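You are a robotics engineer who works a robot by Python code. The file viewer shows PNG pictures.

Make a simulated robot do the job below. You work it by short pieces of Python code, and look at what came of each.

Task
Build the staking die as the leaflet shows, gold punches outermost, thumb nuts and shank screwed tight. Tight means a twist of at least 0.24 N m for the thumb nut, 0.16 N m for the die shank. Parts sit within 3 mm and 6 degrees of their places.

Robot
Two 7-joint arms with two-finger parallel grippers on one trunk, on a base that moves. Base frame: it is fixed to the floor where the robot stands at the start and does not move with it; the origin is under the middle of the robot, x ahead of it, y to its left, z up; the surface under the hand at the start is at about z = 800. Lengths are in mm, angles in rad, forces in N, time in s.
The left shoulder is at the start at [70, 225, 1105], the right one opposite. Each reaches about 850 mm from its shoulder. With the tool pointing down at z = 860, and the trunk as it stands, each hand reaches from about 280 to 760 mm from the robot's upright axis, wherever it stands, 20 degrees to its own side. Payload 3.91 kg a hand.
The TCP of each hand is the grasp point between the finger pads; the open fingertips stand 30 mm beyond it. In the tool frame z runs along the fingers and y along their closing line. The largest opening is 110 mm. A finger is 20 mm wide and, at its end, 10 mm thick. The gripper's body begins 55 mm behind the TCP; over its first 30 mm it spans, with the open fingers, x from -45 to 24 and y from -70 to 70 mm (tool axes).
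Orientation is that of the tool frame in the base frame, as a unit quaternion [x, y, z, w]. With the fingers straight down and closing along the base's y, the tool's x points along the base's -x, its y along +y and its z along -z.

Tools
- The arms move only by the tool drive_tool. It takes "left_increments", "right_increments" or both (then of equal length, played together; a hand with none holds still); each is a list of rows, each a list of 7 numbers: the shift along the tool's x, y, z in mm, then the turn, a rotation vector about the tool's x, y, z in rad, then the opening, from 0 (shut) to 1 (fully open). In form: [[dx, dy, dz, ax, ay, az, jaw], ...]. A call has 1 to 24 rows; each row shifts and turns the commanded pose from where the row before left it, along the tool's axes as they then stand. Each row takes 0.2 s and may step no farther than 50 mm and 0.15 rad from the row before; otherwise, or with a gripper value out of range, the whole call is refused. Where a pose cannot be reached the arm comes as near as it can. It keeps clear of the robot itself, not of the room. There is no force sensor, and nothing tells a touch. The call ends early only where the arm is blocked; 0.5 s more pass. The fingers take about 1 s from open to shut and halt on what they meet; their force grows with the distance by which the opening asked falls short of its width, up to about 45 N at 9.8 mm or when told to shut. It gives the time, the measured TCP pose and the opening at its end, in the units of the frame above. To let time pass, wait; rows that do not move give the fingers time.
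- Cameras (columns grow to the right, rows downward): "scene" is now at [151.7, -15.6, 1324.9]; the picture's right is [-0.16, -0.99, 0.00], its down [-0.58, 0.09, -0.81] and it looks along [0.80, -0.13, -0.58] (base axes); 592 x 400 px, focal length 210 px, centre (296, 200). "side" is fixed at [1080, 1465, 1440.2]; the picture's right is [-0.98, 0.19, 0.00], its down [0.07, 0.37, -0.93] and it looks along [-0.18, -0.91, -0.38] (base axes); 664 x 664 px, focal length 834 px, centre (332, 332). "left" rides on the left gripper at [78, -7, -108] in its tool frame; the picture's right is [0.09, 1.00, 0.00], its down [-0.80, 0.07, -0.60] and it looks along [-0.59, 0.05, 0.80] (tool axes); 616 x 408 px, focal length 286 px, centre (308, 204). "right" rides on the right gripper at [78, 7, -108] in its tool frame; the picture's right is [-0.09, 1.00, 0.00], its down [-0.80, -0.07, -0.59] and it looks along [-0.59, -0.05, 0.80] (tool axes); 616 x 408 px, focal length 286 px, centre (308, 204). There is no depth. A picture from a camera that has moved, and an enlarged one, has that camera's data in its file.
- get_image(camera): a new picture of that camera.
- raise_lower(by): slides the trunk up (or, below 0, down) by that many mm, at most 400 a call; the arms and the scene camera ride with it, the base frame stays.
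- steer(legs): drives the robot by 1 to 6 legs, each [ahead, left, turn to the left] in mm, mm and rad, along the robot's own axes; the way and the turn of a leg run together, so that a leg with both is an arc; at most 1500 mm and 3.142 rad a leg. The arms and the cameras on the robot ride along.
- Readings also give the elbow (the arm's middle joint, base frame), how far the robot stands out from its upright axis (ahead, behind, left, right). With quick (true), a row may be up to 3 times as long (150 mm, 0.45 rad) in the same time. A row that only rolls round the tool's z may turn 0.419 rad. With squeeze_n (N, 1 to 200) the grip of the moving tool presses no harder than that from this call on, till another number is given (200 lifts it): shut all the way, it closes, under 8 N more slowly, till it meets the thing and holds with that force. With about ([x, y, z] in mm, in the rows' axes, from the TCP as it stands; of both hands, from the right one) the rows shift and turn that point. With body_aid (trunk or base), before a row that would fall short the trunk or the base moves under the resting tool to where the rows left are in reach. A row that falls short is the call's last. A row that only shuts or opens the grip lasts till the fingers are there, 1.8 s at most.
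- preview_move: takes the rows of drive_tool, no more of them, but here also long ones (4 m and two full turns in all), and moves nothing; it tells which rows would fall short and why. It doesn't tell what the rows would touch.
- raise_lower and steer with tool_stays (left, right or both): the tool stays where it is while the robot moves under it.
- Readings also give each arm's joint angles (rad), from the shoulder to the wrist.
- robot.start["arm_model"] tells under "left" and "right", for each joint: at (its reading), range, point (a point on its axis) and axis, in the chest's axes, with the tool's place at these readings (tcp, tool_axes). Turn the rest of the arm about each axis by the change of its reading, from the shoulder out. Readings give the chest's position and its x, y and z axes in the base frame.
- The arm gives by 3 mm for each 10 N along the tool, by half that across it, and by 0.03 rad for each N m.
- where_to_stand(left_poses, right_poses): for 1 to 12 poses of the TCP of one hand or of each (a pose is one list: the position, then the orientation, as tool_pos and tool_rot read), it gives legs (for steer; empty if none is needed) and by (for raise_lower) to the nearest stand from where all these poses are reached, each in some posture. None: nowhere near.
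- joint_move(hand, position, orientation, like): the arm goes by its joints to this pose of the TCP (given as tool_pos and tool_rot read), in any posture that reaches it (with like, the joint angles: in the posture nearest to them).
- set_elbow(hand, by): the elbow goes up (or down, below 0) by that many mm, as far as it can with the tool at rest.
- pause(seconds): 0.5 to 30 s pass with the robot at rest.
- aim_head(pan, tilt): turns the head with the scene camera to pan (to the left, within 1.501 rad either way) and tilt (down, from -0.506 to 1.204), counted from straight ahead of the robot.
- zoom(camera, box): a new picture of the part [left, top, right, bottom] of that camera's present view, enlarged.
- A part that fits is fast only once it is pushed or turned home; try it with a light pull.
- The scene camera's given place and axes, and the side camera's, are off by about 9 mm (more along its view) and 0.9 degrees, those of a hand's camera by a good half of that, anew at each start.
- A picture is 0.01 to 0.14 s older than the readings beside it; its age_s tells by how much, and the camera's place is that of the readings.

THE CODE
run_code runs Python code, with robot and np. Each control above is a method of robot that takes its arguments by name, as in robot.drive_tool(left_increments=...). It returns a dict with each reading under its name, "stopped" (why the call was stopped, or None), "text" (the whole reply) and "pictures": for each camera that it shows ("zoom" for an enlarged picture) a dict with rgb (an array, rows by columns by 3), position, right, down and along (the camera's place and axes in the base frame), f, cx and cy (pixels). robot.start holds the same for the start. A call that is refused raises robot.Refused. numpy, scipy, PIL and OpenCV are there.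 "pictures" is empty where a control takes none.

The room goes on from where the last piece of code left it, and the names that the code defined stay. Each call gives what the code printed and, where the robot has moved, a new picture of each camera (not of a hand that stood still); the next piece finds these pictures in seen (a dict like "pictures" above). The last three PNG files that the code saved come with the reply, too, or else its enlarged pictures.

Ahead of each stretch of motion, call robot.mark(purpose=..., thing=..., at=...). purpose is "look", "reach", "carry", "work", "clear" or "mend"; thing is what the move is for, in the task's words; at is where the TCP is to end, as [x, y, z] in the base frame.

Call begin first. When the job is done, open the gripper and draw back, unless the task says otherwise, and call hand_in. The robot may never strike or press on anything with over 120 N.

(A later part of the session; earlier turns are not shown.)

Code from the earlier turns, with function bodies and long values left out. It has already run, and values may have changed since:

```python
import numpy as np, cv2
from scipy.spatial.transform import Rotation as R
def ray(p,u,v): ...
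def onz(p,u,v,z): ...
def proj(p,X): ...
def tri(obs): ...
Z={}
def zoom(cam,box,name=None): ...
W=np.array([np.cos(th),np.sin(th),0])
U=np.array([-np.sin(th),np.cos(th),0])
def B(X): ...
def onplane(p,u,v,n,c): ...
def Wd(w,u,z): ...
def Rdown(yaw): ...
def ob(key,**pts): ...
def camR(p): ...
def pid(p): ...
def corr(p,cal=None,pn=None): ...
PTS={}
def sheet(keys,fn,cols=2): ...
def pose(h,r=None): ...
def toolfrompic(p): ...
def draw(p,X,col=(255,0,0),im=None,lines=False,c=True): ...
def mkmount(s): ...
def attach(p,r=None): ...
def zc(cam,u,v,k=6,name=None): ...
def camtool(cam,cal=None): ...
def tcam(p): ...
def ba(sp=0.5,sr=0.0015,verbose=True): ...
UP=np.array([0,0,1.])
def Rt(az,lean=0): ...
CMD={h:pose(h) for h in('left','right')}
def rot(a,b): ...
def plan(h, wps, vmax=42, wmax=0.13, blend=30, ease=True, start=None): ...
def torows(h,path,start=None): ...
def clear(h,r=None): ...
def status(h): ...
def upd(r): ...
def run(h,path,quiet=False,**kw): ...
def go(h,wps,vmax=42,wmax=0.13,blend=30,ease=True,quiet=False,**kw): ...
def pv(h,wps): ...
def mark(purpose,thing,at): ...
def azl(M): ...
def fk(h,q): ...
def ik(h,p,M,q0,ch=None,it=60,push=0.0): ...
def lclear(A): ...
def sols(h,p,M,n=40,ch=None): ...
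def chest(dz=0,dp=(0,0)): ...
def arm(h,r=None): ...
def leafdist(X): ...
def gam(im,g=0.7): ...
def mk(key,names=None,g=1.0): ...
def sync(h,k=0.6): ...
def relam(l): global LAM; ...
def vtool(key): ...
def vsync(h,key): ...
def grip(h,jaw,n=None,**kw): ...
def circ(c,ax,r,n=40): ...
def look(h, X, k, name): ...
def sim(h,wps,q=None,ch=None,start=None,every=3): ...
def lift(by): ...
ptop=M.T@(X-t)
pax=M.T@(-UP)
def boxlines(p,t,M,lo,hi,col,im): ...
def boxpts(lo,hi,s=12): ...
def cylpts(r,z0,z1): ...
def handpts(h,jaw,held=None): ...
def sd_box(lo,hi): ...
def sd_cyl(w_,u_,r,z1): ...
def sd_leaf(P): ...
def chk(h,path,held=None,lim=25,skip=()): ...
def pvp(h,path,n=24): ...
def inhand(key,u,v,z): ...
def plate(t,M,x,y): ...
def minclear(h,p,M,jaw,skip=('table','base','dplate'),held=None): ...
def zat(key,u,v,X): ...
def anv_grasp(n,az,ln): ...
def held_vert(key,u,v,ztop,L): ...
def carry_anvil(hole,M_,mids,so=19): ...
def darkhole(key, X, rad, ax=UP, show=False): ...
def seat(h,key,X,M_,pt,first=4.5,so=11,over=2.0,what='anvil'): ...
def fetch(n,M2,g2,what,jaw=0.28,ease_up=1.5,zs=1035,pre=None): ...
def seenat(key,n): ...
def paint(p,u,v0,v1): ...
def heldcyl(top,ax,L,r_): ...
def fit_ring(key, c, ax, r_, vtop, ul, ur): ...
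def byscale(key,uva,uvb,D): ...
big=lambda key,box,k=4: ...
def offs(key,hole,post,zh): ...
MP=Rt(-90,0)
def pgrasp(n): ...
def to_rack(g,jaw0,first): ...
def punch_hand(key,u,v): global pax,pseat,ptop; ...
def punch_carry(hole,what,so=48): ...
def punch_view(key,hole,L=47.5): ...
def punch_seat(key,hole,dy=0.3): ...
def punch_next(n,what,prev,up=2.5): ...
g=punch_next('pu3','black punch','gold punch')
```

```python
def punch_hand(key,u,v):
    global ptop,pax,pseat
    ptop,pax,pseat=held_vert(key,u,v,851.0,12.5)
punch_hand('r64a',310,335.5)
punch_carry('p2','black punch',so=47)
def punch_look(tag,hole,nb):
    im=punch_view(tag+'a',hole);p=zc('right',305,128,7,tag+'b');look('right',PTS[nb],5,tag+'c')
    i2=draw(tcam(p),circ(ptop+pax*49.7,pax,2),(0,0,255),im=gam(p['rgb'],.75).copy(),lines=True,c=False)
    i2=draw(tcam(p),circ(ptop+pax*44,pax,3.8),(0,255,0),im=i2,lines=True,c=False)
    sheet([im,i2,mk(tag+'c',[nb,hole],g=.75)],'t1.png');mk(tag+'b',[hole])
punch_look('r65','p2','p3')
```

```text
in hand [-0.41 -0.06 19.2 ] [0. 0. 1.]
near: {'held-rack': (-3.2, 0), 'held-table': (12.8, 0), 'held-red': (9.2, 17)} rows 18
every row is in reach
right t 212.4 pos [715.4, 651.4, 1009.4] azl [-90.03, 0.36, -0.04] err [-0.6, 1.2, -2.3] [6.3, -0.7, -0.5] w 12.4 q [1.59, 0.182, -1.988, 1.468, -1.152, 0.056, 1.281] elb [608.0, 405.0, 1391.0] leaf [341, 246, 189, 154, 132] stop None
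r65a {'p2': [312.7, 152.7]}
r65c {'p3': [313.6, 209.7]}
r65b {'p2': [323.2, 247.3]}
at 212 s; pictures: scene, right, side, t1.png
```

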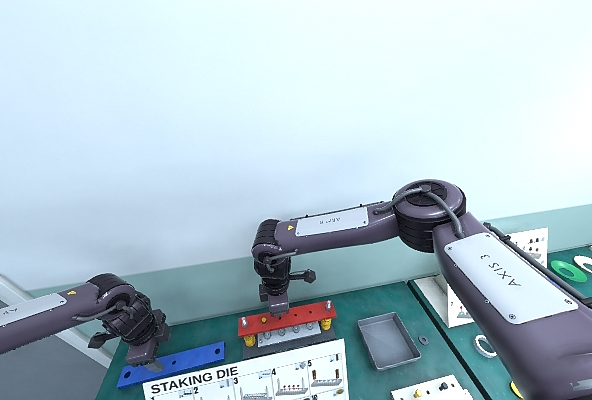

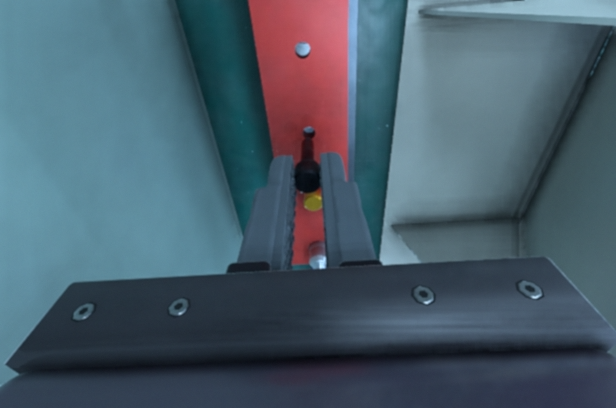

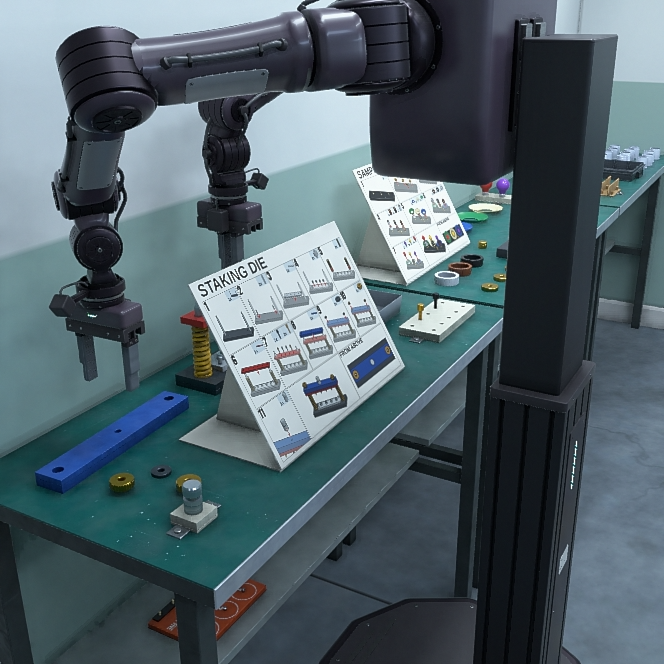

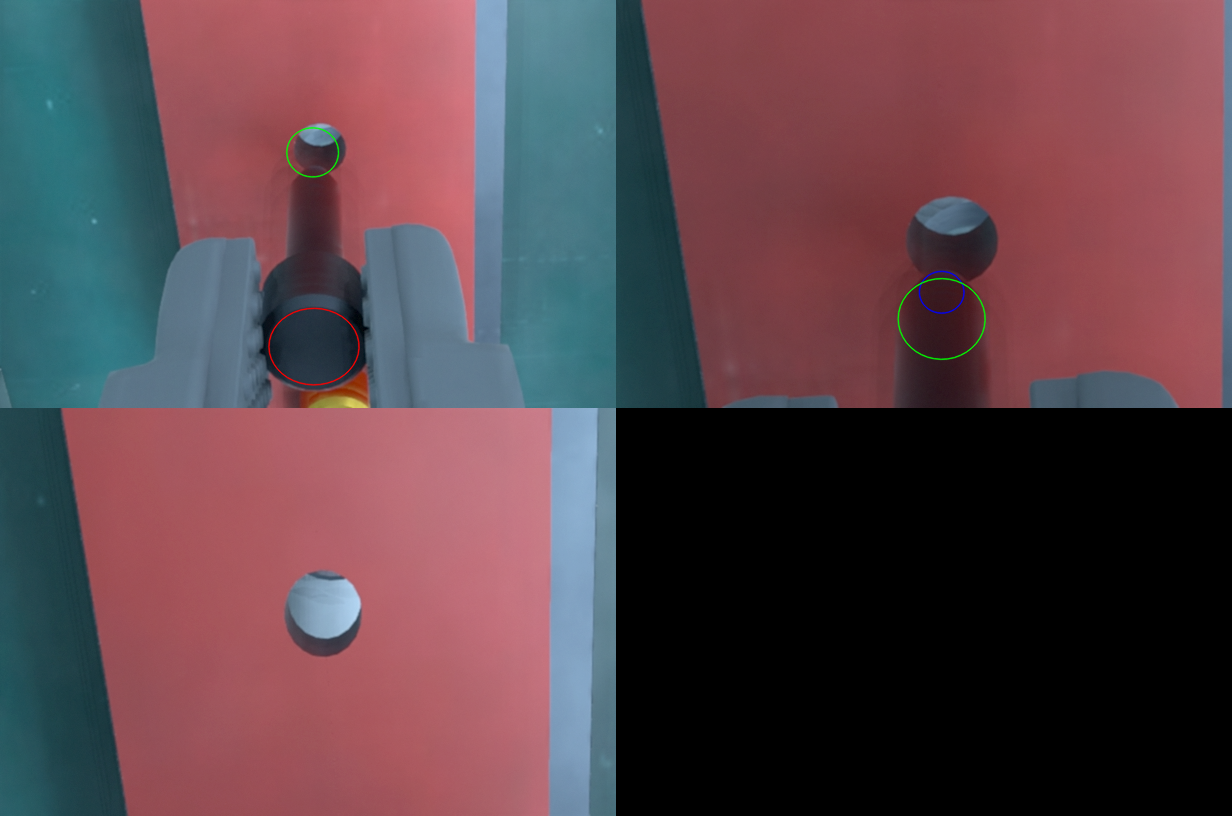

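```python
ob('r65b',p2=(336.5,240.5,2));ob('r65c',p3=(323.5,205.5,1.5));ba(verbose=False)
punch_seat('r65b','p2',dy=0.0)
zc('right',307,150,4,'r66a');zc('scene',285,320,5,'s66');sheet([mk('r66a',[],g=.8),mk('s66',[])],'t1.png')
```

```text
cost 78.6 n 328
vsync [ 0.66  0.86 -1.5 ] [ 5.57 -1.2   0.45]
seen-model [-0.09 -0.04  0.  ]
right t 213.6 pos [715.6, 648.5, 999.4] azl [-90.13, -0.46, 0.08] err [-0.1, -1.4, 7.7] [-8.1, 1.5, -2.3] w 12.4 q [1.566, 0.168, -2.004, 1.438, -1.145, 0.045, 1.271] elb [604.0, 410.0, 1383.0] leaf [335, 237, 180, 148, 131] stop None
NOT IN?
r66a {}
s66 {}
at 214 s; pictures: scene, right, side, t1.png
```

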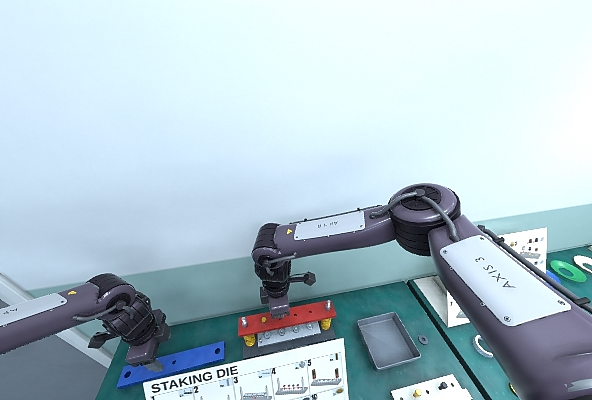

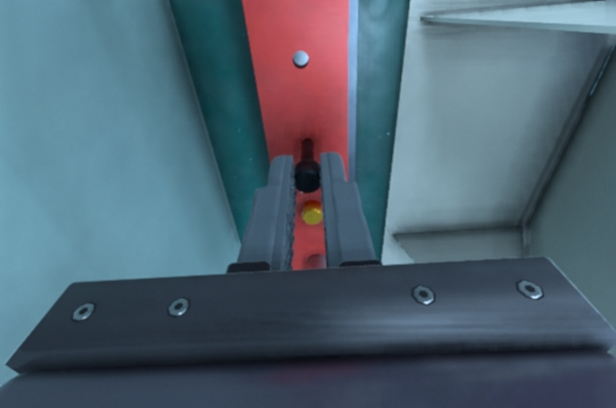

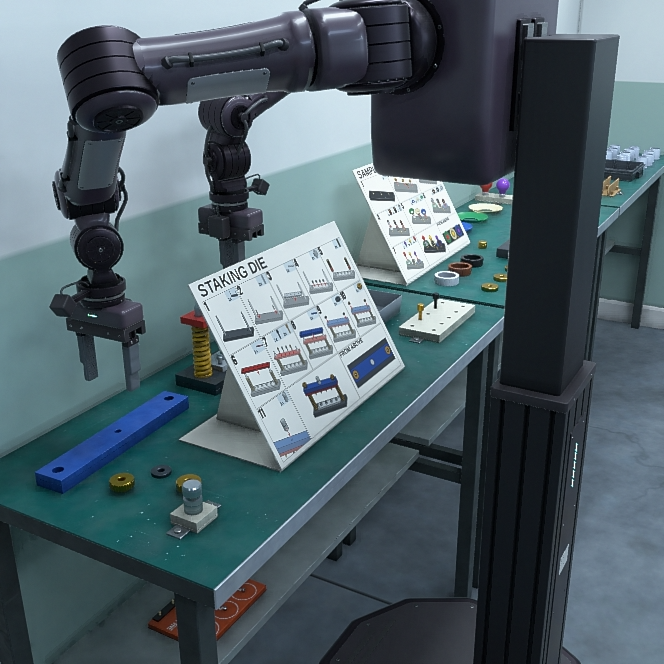

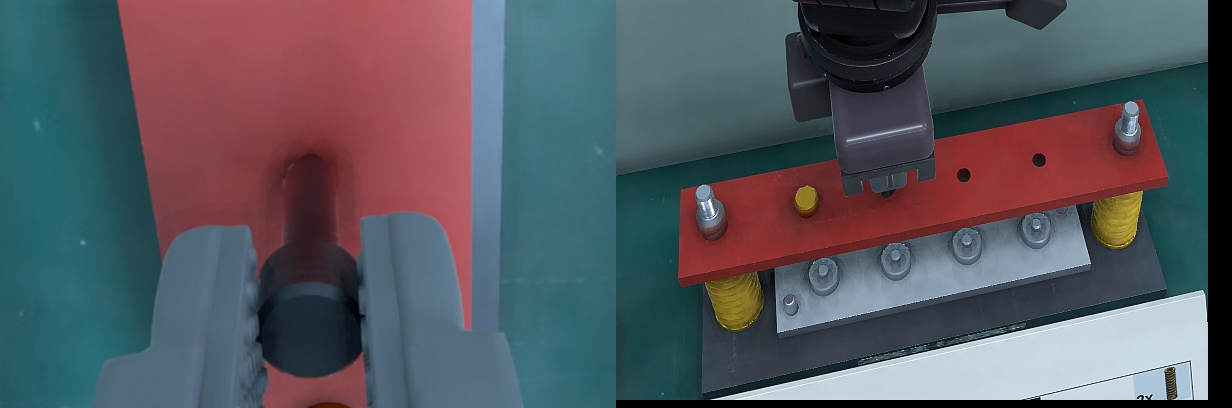

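```python
look('right',PTS['p3'],5,'r66c');p=zc('right',305,140,7,'r66b')
im=mk('r66c',['p3'],g=.75)
i2=draw(tcam(p),circ(ptop+pax*49.7,pax,2),(0,0,255),im=gam(p['rgb'],.55).copy(),lines=True,c=False)
sheet([im,i2],'t1.png');mk('r66b',['p2']);
```

```text
r66c {'p3': [308.6, 202.6]}
r66b {'p2': [326.5, 241.4]}
at 214 s; pictures: t1.png
```

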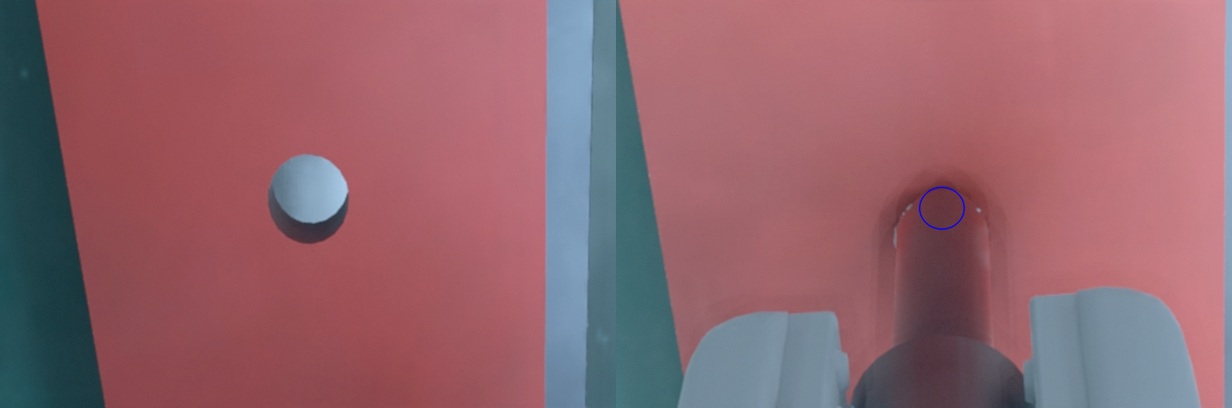

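```python
ob('r66c',p3=(308.5,199,1.5));ba(verbose=False)
t,M=vtool('r66b');L=(t[2]-933.1)-ptop[2];print('length',L)
tip=fit_ring('r66b',ptop+pax*L,pax,2.0,184,303,349);print(tip,B(t+M@tip),B(PTS['p2']))
d=PTS['p2']-(t+M@tip);d[2]=0;print(B(d))
c,Mc=CMD['right'];e=t-c;print('err',B(e))
mark('mend','black punch',t+d-UP*10)
d=d+0.5*np.array([e[0],e[1],0])
run('right',[(c+UP*9.5,Mc,0),(c+UP*10.5+d,Mc,0),(c+UP*6+d,Mc,0),(c+UP*2+d,Mc,0),(c+d,Mc,0)])
zc('right',307,150,4,'r67a');sheet([mk('r67a',['p2'],g=.7)],'t1.png',1)
```

```text
cost 78.7 n 329
length 47.052982246819724
ring shift [1.44 0.12]
[ 1.11  0.07 66.25] [715.59 647.18 933.11] [715.82 650.34 932.99]
[0.23 3.16 0.  ]
err [ 0.05 -1.21  7.62]
right t 214.9 pos [717.1, 652.2, 993.5] azl [-90.03, -0.26, -0.01] err [1.2, -0.3, 1.8] [-4.5, -0.2, -0.5] w 12.4 q [1.573, 0.164, -1.993, 1.442, -1.155, 0.051, 1.274] elb [608.0, 411.0, 1376.0] leaf [326, 232, 176, 145, 132] stop None
r67a {'p2': [316.5, 176.9]}
at 215 s; pictures: scene, right, side, t1.png
```

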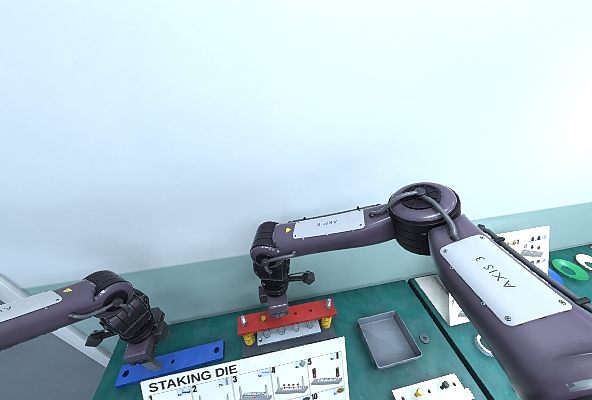

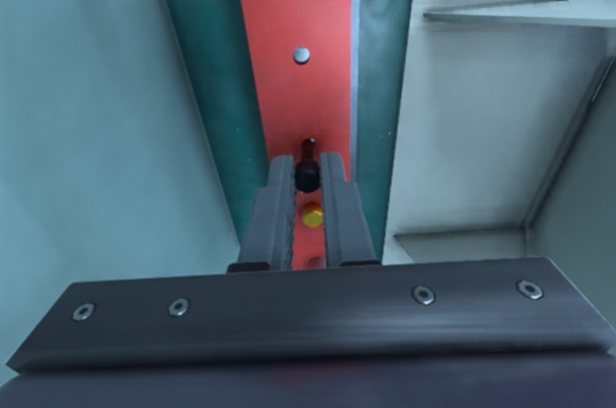

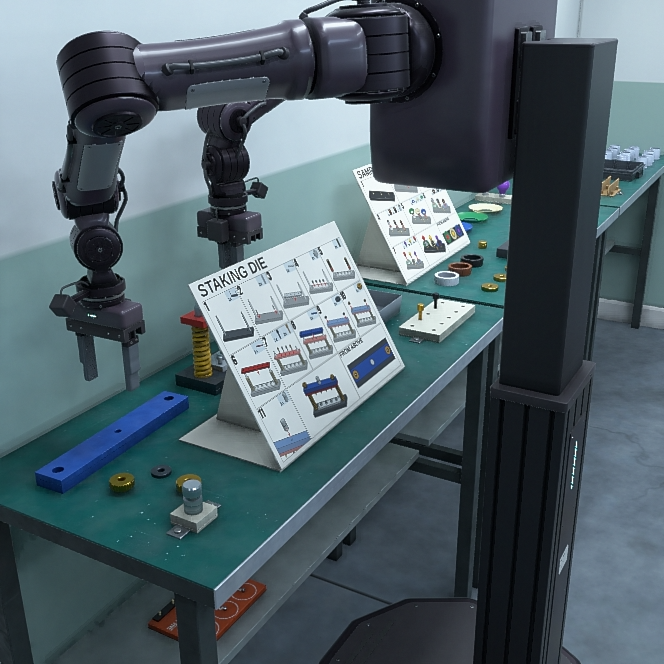

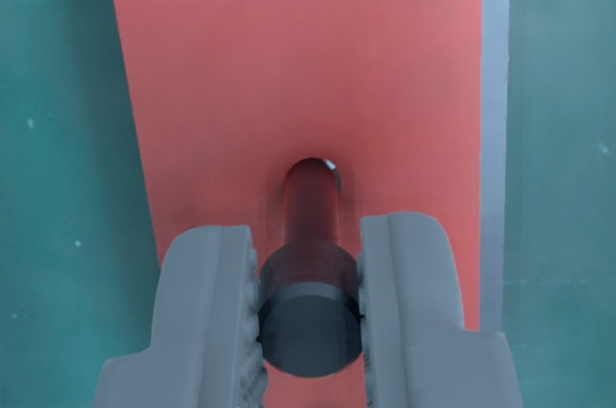

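```python
c,Mc=CMD['right'];t=pose('right')[0];sh=-W*1.0-U*1.2
tgz=933.0+12.5+19.2
mark('carry','black punch',Wd(715.9,650.6,tgz))
e=c+sh;e[2]=tgz-3.0
go('right',[(c+sh-UP*6,Mc),(e,Mc)],vmax=8,blend=2);print('above seat',pose('right')[0][2]-tgz)
zc('right',307,150,4,'r68a');zc('scene',285,320,5,'s68');sheet([mk('r68a',[],g=.8),mk('s68',[])],'t1.png')
```

```text
right t 216.3 pos [715.5, 650.3, 963.1] azl [-90.03, -0.15, -0.06] err [0.6, -1.0, 1.4] [-2.6, -1.0, -0.5] w 12.4 q [1.515, 0.15, -2.019, 1.395, -1.11, 0.019, 1.246] elb [604.0, 415.0, 1357.0] leaf [309, 209, 157, 133, 130] stop None
above seat -1.6000000000000227
r68a {}
s68 {}
at 216 s; pictures: scene, right, side, t1.png
```

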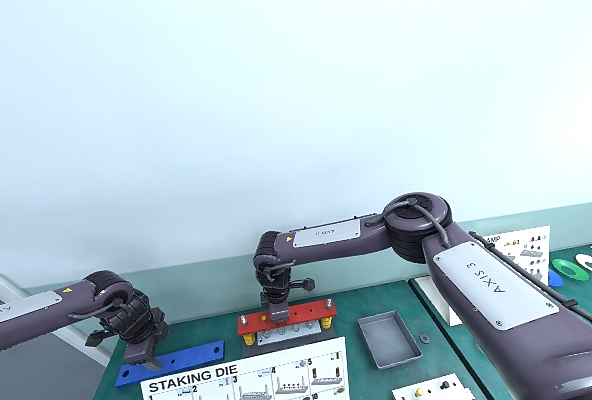

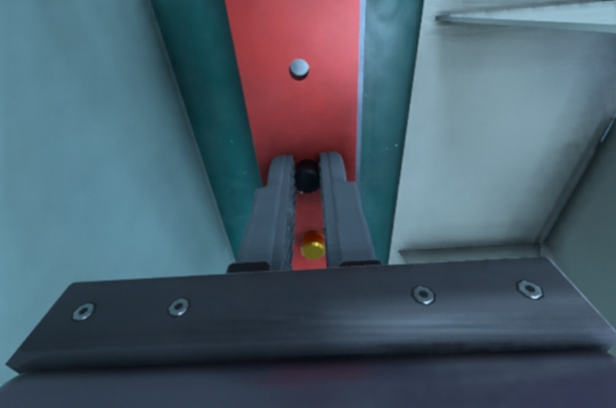

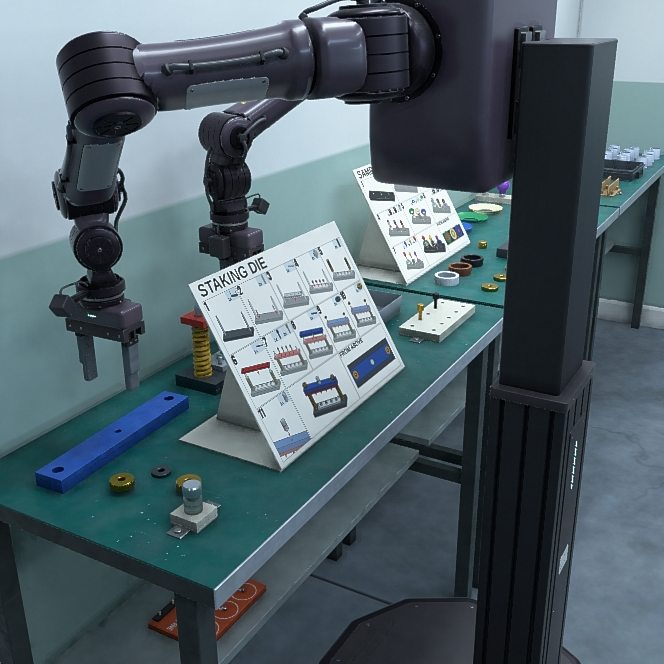

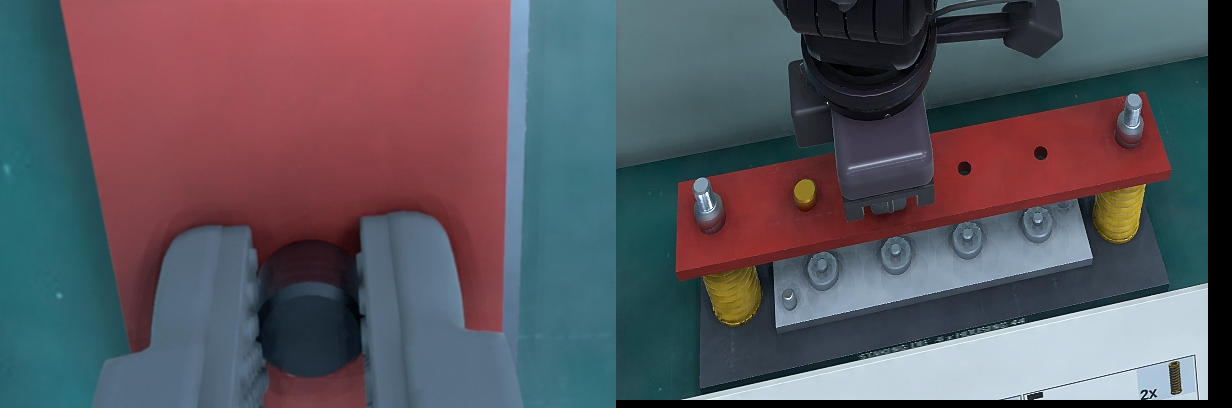

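```python
p=zc('right',313,235,6,'r68b');look('right',PTS['p3'],5,'r68c')
sheet([mk('r68b',['p1'],g=.7),mk('r68c',['p3'],g=.7)],'t1.png')
X=PTS['p1'].copy()
for z in (942,944,946): X[2]=z;print(z,proj(corr(p),X))
```

```text
r68b {'p1': [308.5, 225.2]}
r68c {'p3': [308.3, 200.6]}
942 [309.74 287.76]
944 [310.04 302.39]
946 [310.35 317.31]
at 216 s; pictures: t1.png
```

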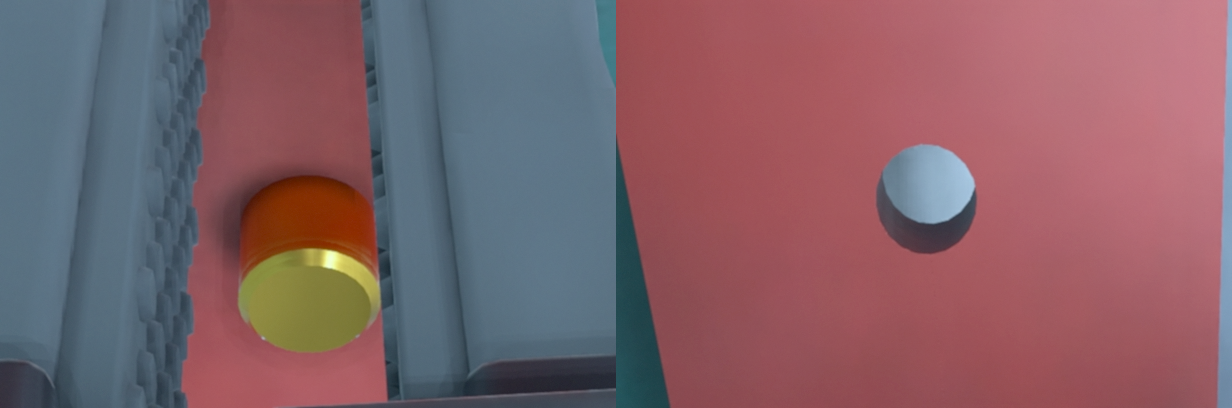

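```python
g=punch_next('pu4','black punch','black punch',up=1.0)
zc('right',307,150,4,'r69a');zc('scene',285,320,5,'s69');sheet([mk('r69a',g=.7),mk('s69',[])],'t1.png');print(B(Z['r69a']['tl'][0]-g))
```

```text
near: {} rows 19
every row is in reach
right t 221.8 pos [489.8, 227.3, 871.2] azl [-90.03, -0.06, 0.15] err [-1.7, -1.7, 0.2] [-1.0, 2.6, -0.5] w 27.0 q [1.424, 1.515, -2.379, 1.84, -0.634, -0.23, 0.199] elb [331.0, 148.0, 1366.0] leaf [425, 324, 298, 291, 287] stop None
r69a {'pu4': [312.6, 332.1]}
s69 {}
[ 0.24 -1.    1.1 ]
at 222 s; pictures: scene, right, side, t1.png
```

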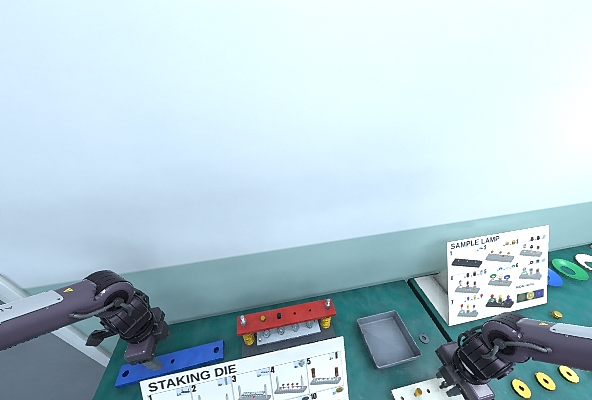

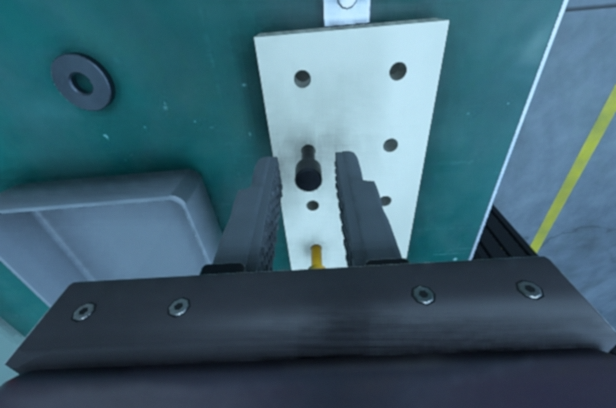

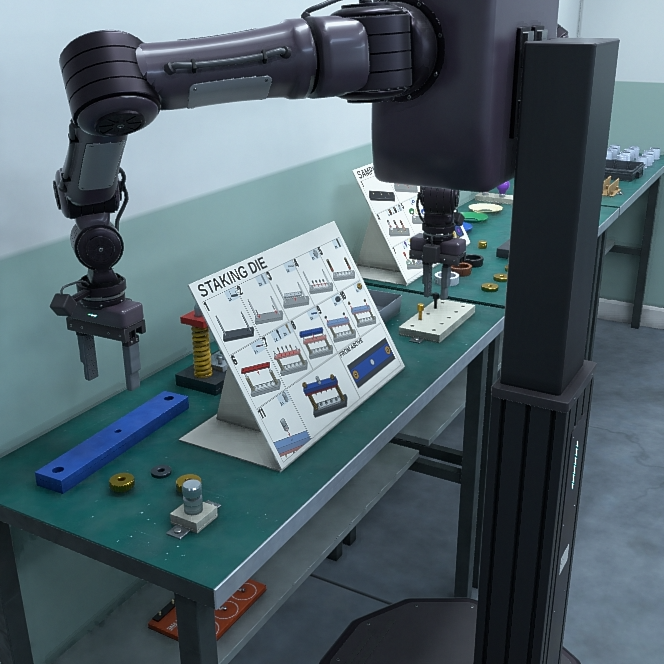

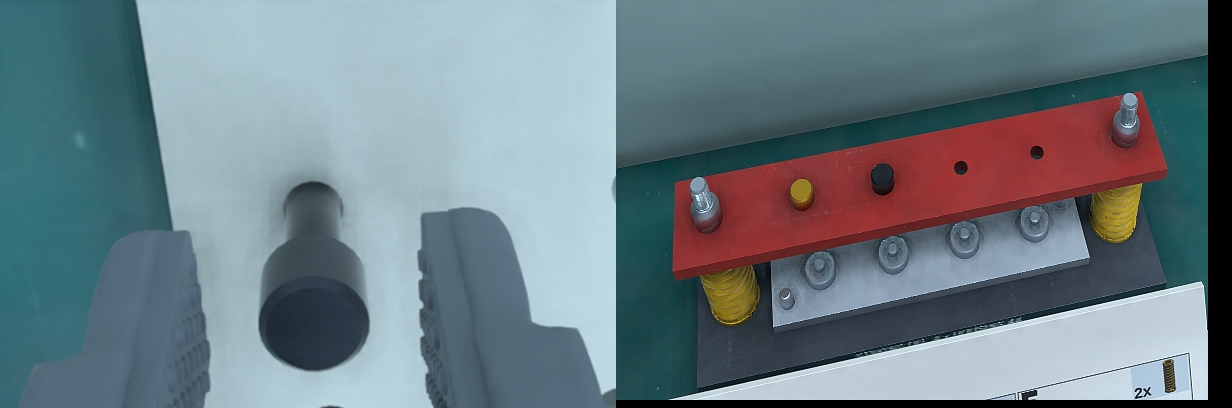

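```python
c,Mc=CMD['right'];run('right',[(c+U*0.7-UP*0.5,Mc,0.0)],squeeze_n=35)
zc('right',307,150,4,'r70a');sheet([mk('r70a',g=.7)],'t1.png',1)
```

```text
right t 223.1 pos [491.1, 229.7, 871.3] azl [-90.03, -0.01, 0.26] err [-0.5, -0.0, 0.8] [-0.2, 4.5, -0.5] w 12.4 q [1.421, 1.508, -2.375, 1.838, -0.635, -0.227, 0.204] elb [330.0, 149.0, 1365.0] leaf [425, 322, 296, 290, 285] stop None
r70a {'pu4': [312.8, 323.4]}
at 223 s; pictures: scene, right, side, t1.png
```

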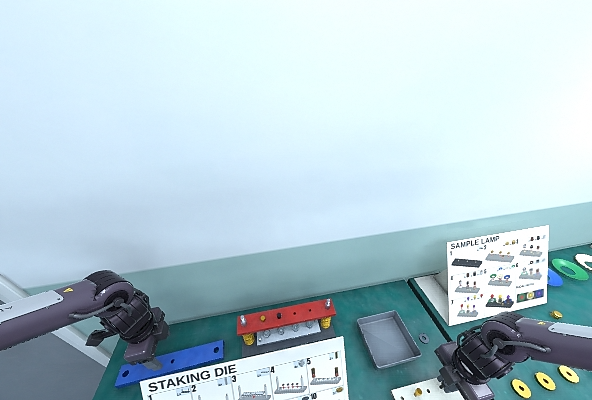

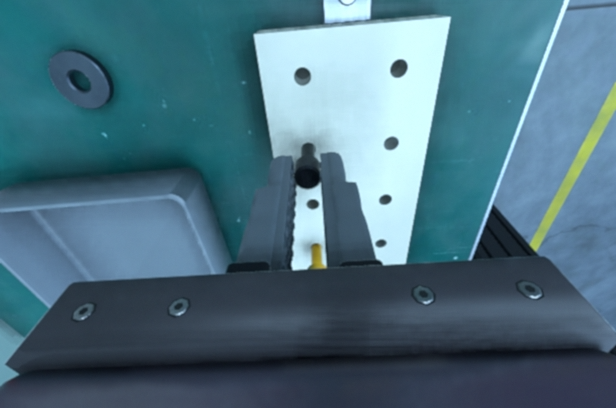

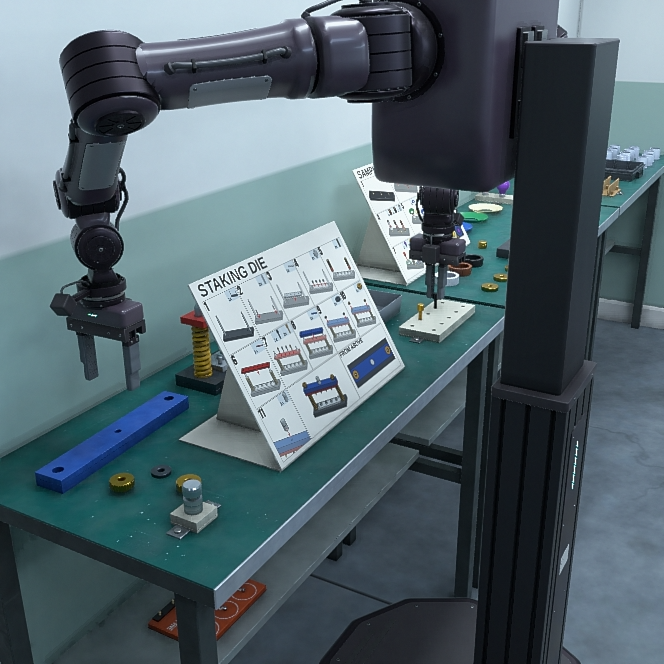

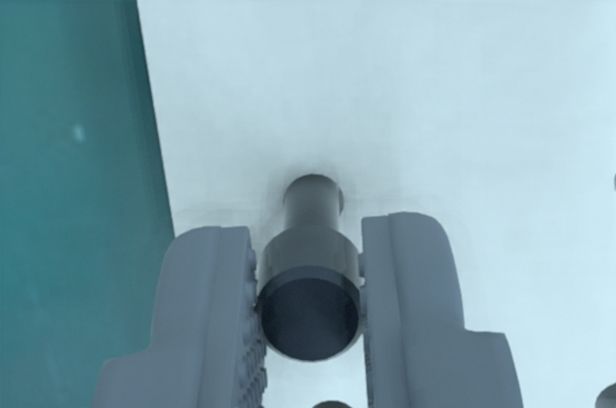

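```python
def punch_hand(key,u,v,vt,ul,ur):
    global ptop,pax,pseat,ptip
    ptop,pax,_=held_vert(key,u,v,850.8,11.7)
    m=fit_ring(key,ptop+pax*33.3,pax,3.85,vt,ul,ur);pax=(m-ptop)/np.linalg.norm(m-ptop);pseat=ptop+pax*11.7;ptip=ptop+pax*47;print('tip',ptip)
punch_hand('r64a',310,335.5,181.5,283,338)
punch_hand('r70a',309.5,319,174.5,284,339)
def punch_carry(hole,what,so=6):
    t0,M0=CMD['right'];tg=PTS[hole]-MP@ptip;bu=B(tg)[1];b0=B(t0)
    p1=plan('right',[(t0+UP*24,M0)],vmax=12,ease=False)
    p2=plan('right',[(t0+UP*70,MP),(Wd(590,0.35*450+0.65*b0[1]-10,1000),MP),(Wd(700,455,1066),MP),(Wd(715,max(bu-25,535),1062),MP),(tg+UP*(so+16),MP),(tg+UP*so,MP)],blend=18,start=p1[-1][:2])
    path=p1+p2;b=chk('right',path,heldcyl(ptop,pax,47,4),lim=18)
    if [k for k,v in b.items() if v[0]<4 and k[1] not in('rack','table')] or not pvp('right',path): print('CHECK');return
    mark('carry',what,tg-UP*35);run('right',path)
def punch_look(tag,hole,nb):
    im=punch_view(tag+'a',hole);p=zc('right',305,132,7,tag+'b')
    i2=draw(tcam(p),circ(ptip,pax,2),(0,0,255),im=gam(p['rgb'],.6).copy(),lines=True,c=False);mk(tag+'b',[hole]);P=np.array([proj(tcam(p),x) for x in circ(ptip,pax,2)]);print('tip ring',P.min(0),P.max(0))
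    ims=[im,i2,gam(p['rgb'],.6)]
    if nb: look('right',PTS[nb],5,tag+'c');ims.append(mk(tag+'c',[nb],g=.75))
    sheet(ims,'t1.png')
punch_carry('p3','black punch',so=7);punch_look('r71','p3','p4')
```

```text
in hand [-0.55 -0.09 19.4 ] [0. 0. 1.]
ring shift [1.16 0.16]
tip [ 1.17  0.13 66.37]
in hand [ 1.   -0.03 20.73] [0. 0. 1.]
ring shift [0.12 0.28]
tip [ 1.19  0.36 67.72]
near: {'held-rack': (-2.3, 0), 'held-table': (13.7, 0), 'held-red': (6.7, 16)} rows 17
every row is in reach
right t 227.6 pos [712.4, 604.2, 1009.5] azl [-90.03, 0.26, 0.01] err [-3.4, 0.7, 1.8] [4.5, 0.2, -0.5] w 12.4 q [1.627, 0.328, -1.99, 1.588, -1.166, 0.042, 1.244] elb [599.0, 363.0, 1387.0] leaf [350, 245, 187, 151, 129] stop None
r71a {'p3': [313.9, 154.5]}
r71b {'p3': [297.3, 215.4]}
tip ring [306.74 232.2 ] [351.79 274.47]
r71c {'p4': [314.1, 211.2]}
at 228 s; pictures: scene, right, side, t1.png
```

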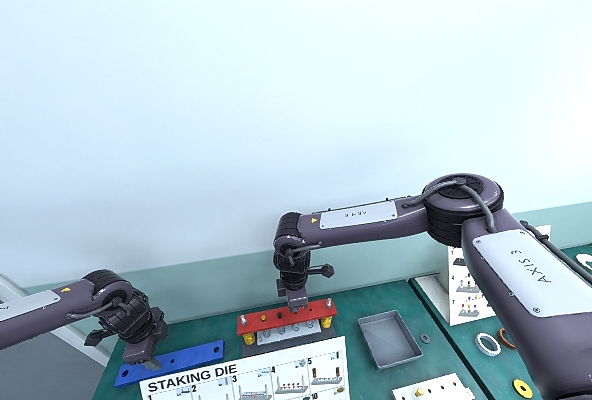

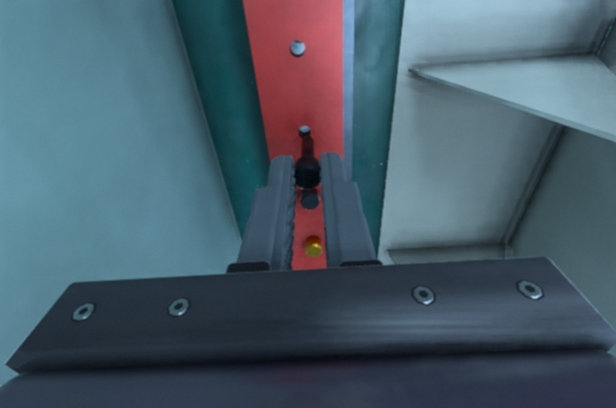

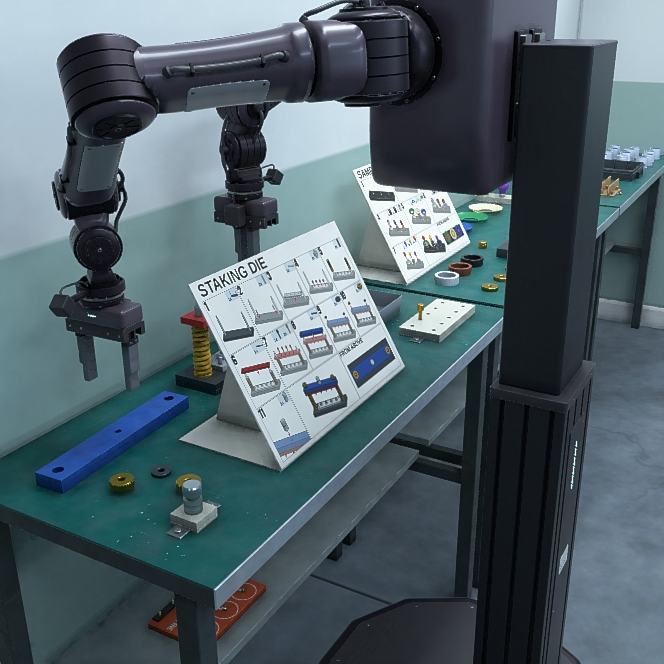

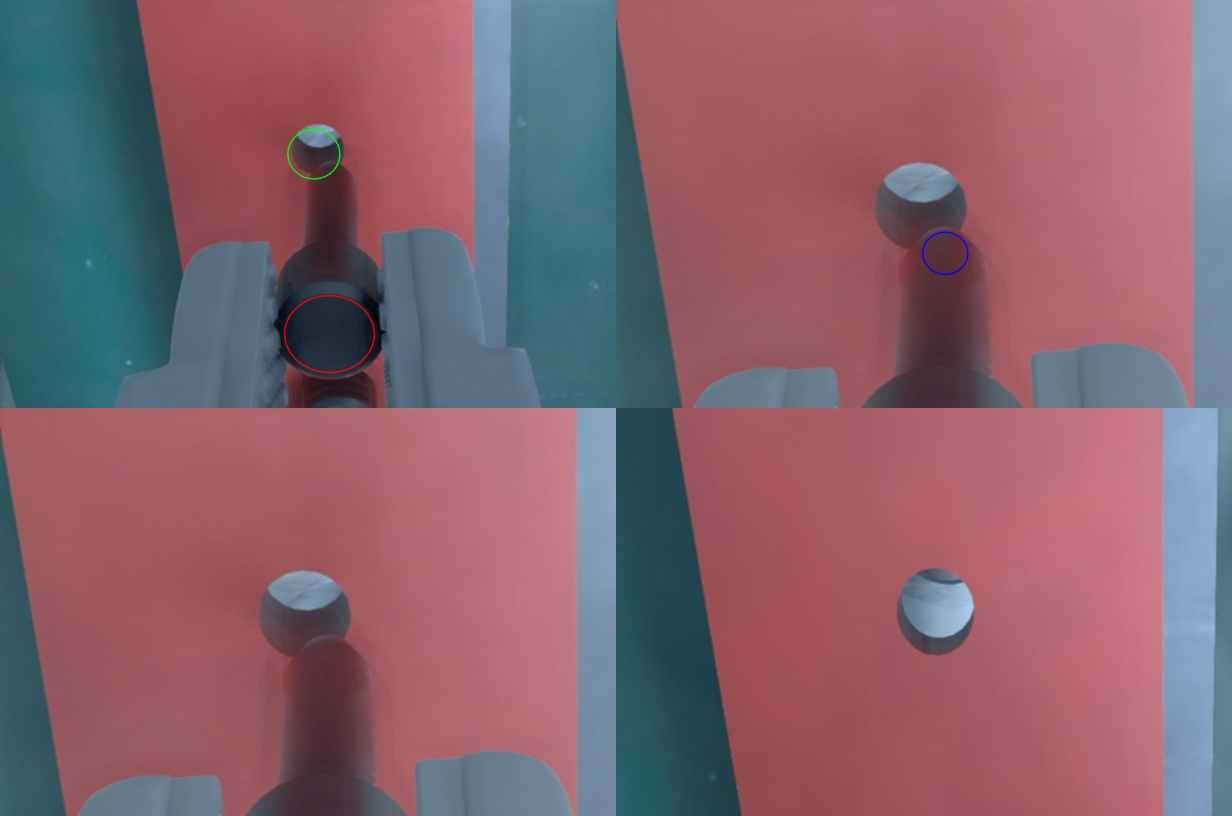

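```python
ob('r71b',p3=(305,206.5,2));ob('r71c',p4=(320,203.5,1.5));ba(verbose=False)
def hsync(h,key,k):
    t,M=vtool(key);c,Mc=CMD[h];print('dev',B(t-c),B(R.from_matrix(M@Mc.T).as_rotvec())*1000);CMD[h]=(c+k*(t-c),Mc@R.from_rotvec(k*rot(Mc,M)).as_matrix())
hsync('right','r71b',0.6)
tg=PTS['p3']-MP@ptip
go('right',[(tg+UP*3.5,MP)],vmax=3,ease=False)
punch_look('r72','p3','p4')
```

```text
cost 80.2 n 331
dev [-2.35  0.54  1.86] [ 2.2  -0.05  0.15]
right t 228.3 pos [716.6, 603.5, 1003.7] azl [-90.03, 0.1, -0.05] err [0.9, 0.1, -0.4] [1.8, -0.8, -0.5] w 12.4 q [1.616, 0.323, -1.997, 1.569, -1.155, 0.04, 1.23] elb [597.0, 364.0, 1384.0] leaf [347, 241, 184, 151, 132] stop None
r72a {'p3': [305.6, 147.0]}
r72b {'p3': [338.9, 237.2]}
tip ring [306.87 232.11] [351.91 274.37]
r72c {'p4': [308.2, 207.4]}
at 228 s; pictures: scene, right, side, t1.png
```

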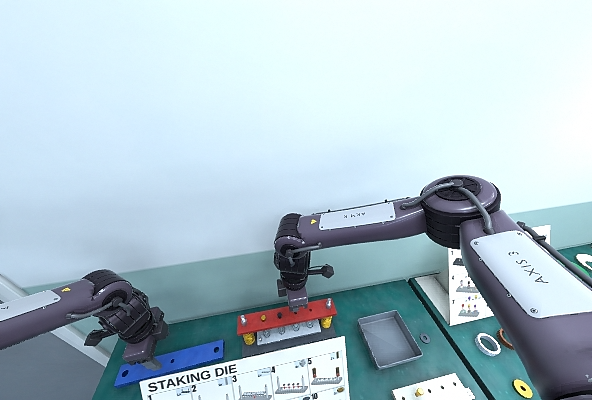

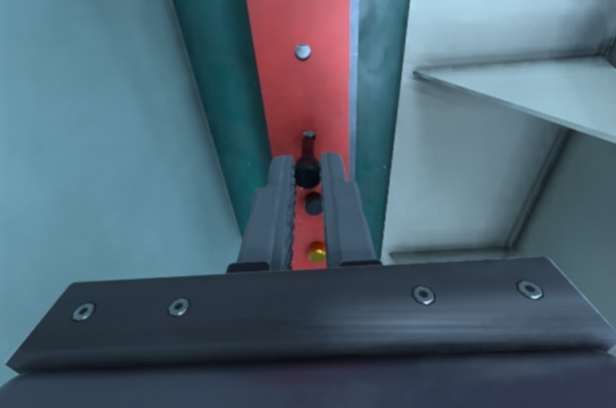

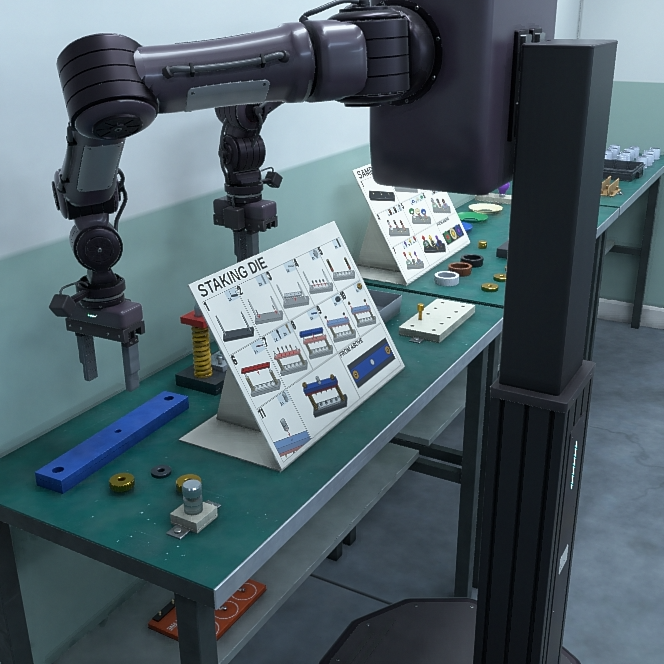

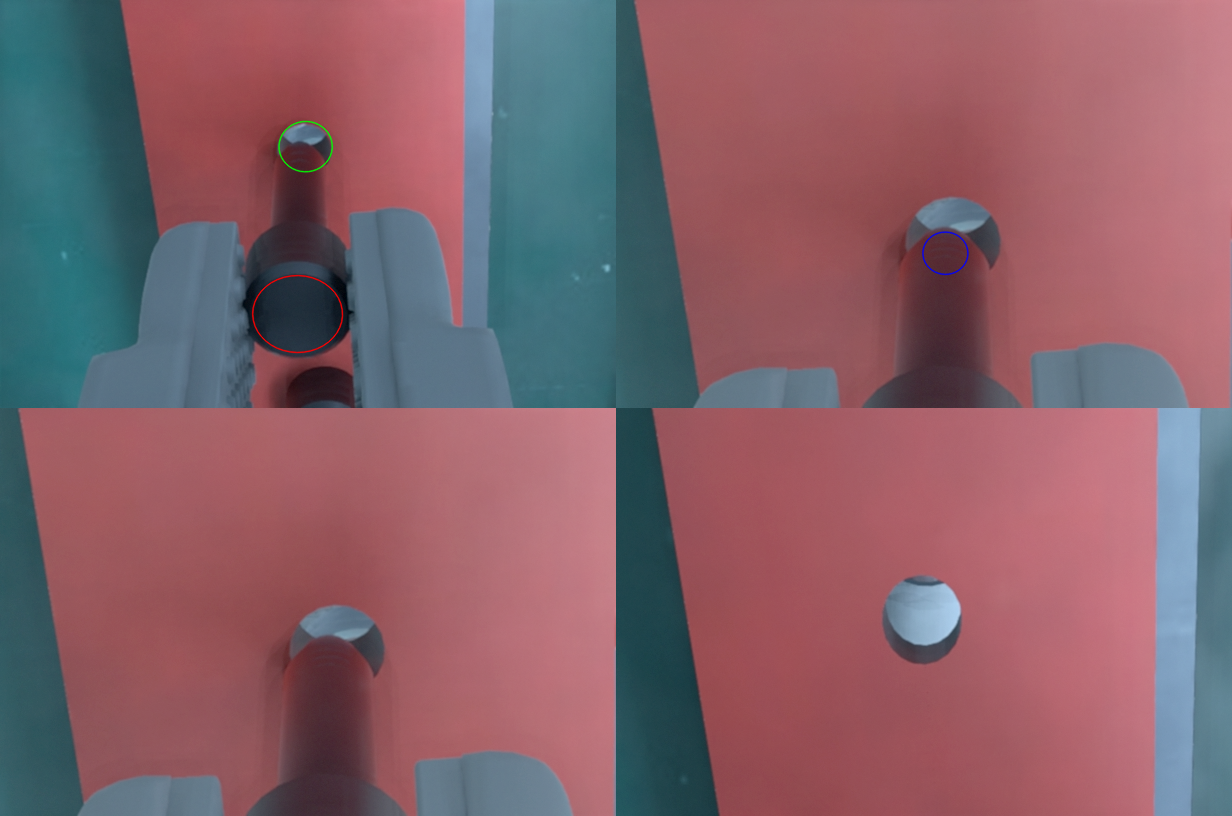

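```python
import inspect
print(B(CMD['right'][0]), B(pose('right')[0]), B(tg), ptip, ptop, pseat)
```

```text
[ 715.76  603.3  1004.12] [ 716.64  603.45 1003.7 ] [ 715.76  603.3  1000.62] [ 1.19  0.36 67.72] [ 1.   -0.03 20.73] [ 1.05  0.07 32.43]
at 228 s; pictures: none, as the robot has not moved
```

```python
c,Mc=CMD['right']
zs=933+pseat[2]
mark('carry','black punch',np.array([c[0],c[1],zs]))
go('right',[(c-W*0.6-UP*1.5,Mc),(c-W*0.6-UP*12,Mc)],vmax=4.5,blend=1)
e=B(pose('right')[0]-CMD['right'][0]);print(e)
if e[2]<3:
    c,Mc=CMD['right'];t=c.copy();t[2]=zs-1.5
    go('right',[(t,Mc)],vmax=8)
    print('above seat',pose('right')[0][2]-zs)
zc('right',307,150,4,'r73');zc('scene',285,320,5,'s73')
```

```text
right t 229.6 pos [716.2, 602.4, 993.1] azl [-90.03, 0.26, 0.01] err [1.1, -0.9, 1.0] [4.5, 0.2, -0.5] w 12.4 q [1.593, 0.316, -2.007, 1.552, -1.138, 0.024, 1.222] elb [597.0, 367.0, 1376.0] leaf [341, 232, 176, 145, 131] stop None
[ 1.06 -0.89  0.98]
right t 230.9 pos [716.0, 602.4, 965.5] azl [-90.03, 0.1, -0.05] err [0.8, -0.9, 1.6] [1.8, -0.8, -0.5] w 12.4 q [1.529, 0.291, -2.035, 1.487, -1.091, -0.005, 1.19] elb [598.0, 375.0, 1363.0] leaf [328, 211, 159, 135, 131] stop None
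above seat 0.07413062923751568
at 231 s; pictures: scene, right, side, 422_zoom.png, 423_zoom.png
```

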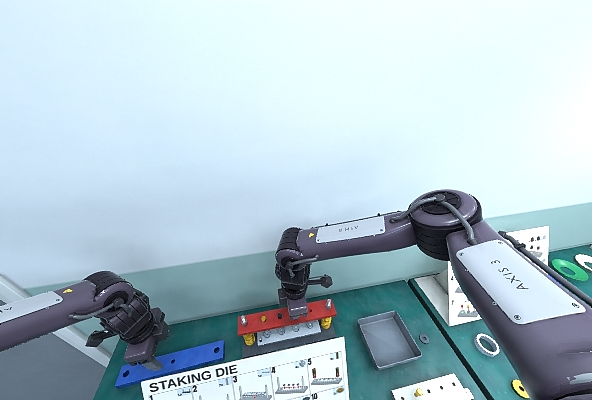

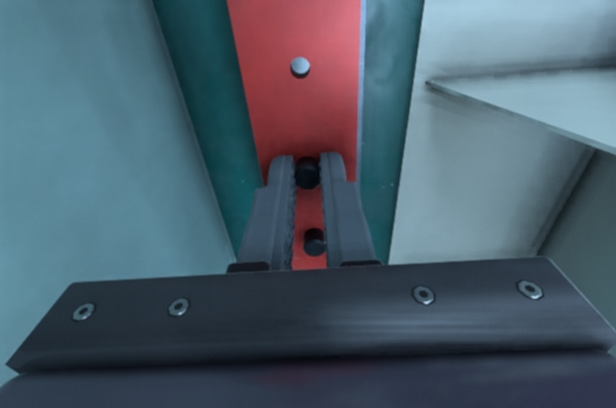

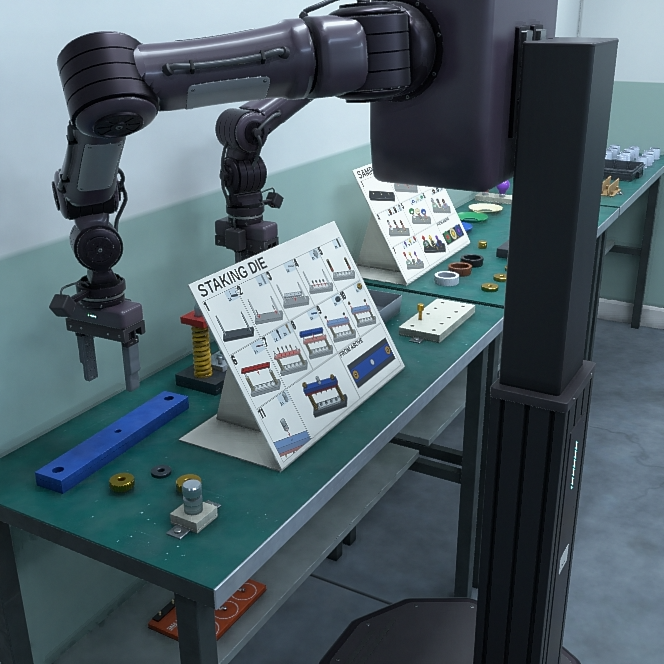

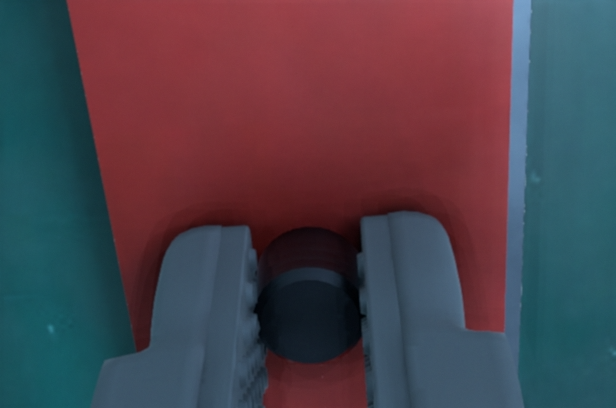

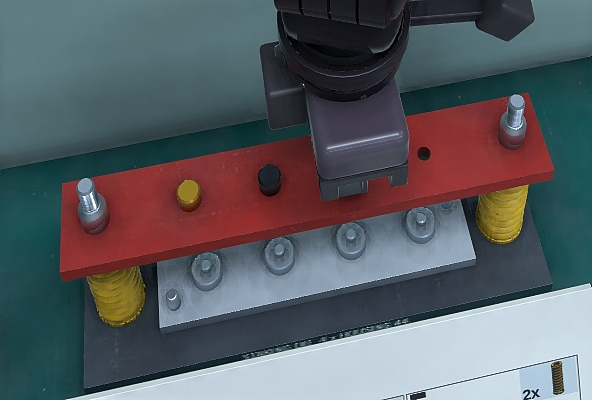

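```python
g=punch_next('pu2','gold punch','black punch')
print(B(g))
zc('right',307,150,4,'r74');zc('scene',285,320,5,'s74')
```

```text
near: {} rows 17
every row is in reach
right t 236.1 pos [492.2, 308.0, 872.6] azl [-90.03, 0.1, -0.05] err [-0.1, -0.8, 1.6] [1.8, -0.8, -0.5] w 27.5 q [1.222, 1.403, -2.185, 1.983, -0.665, -0.391, 0.393] elb [362.0, 154.0, 1347.0] leaf [423, 257, 222, 214, 207] stop None
[491.19 308.79 871.  ]
at 236 s; pictures: scene, right, side, 428_zoom.png, 429_zoom.png
```

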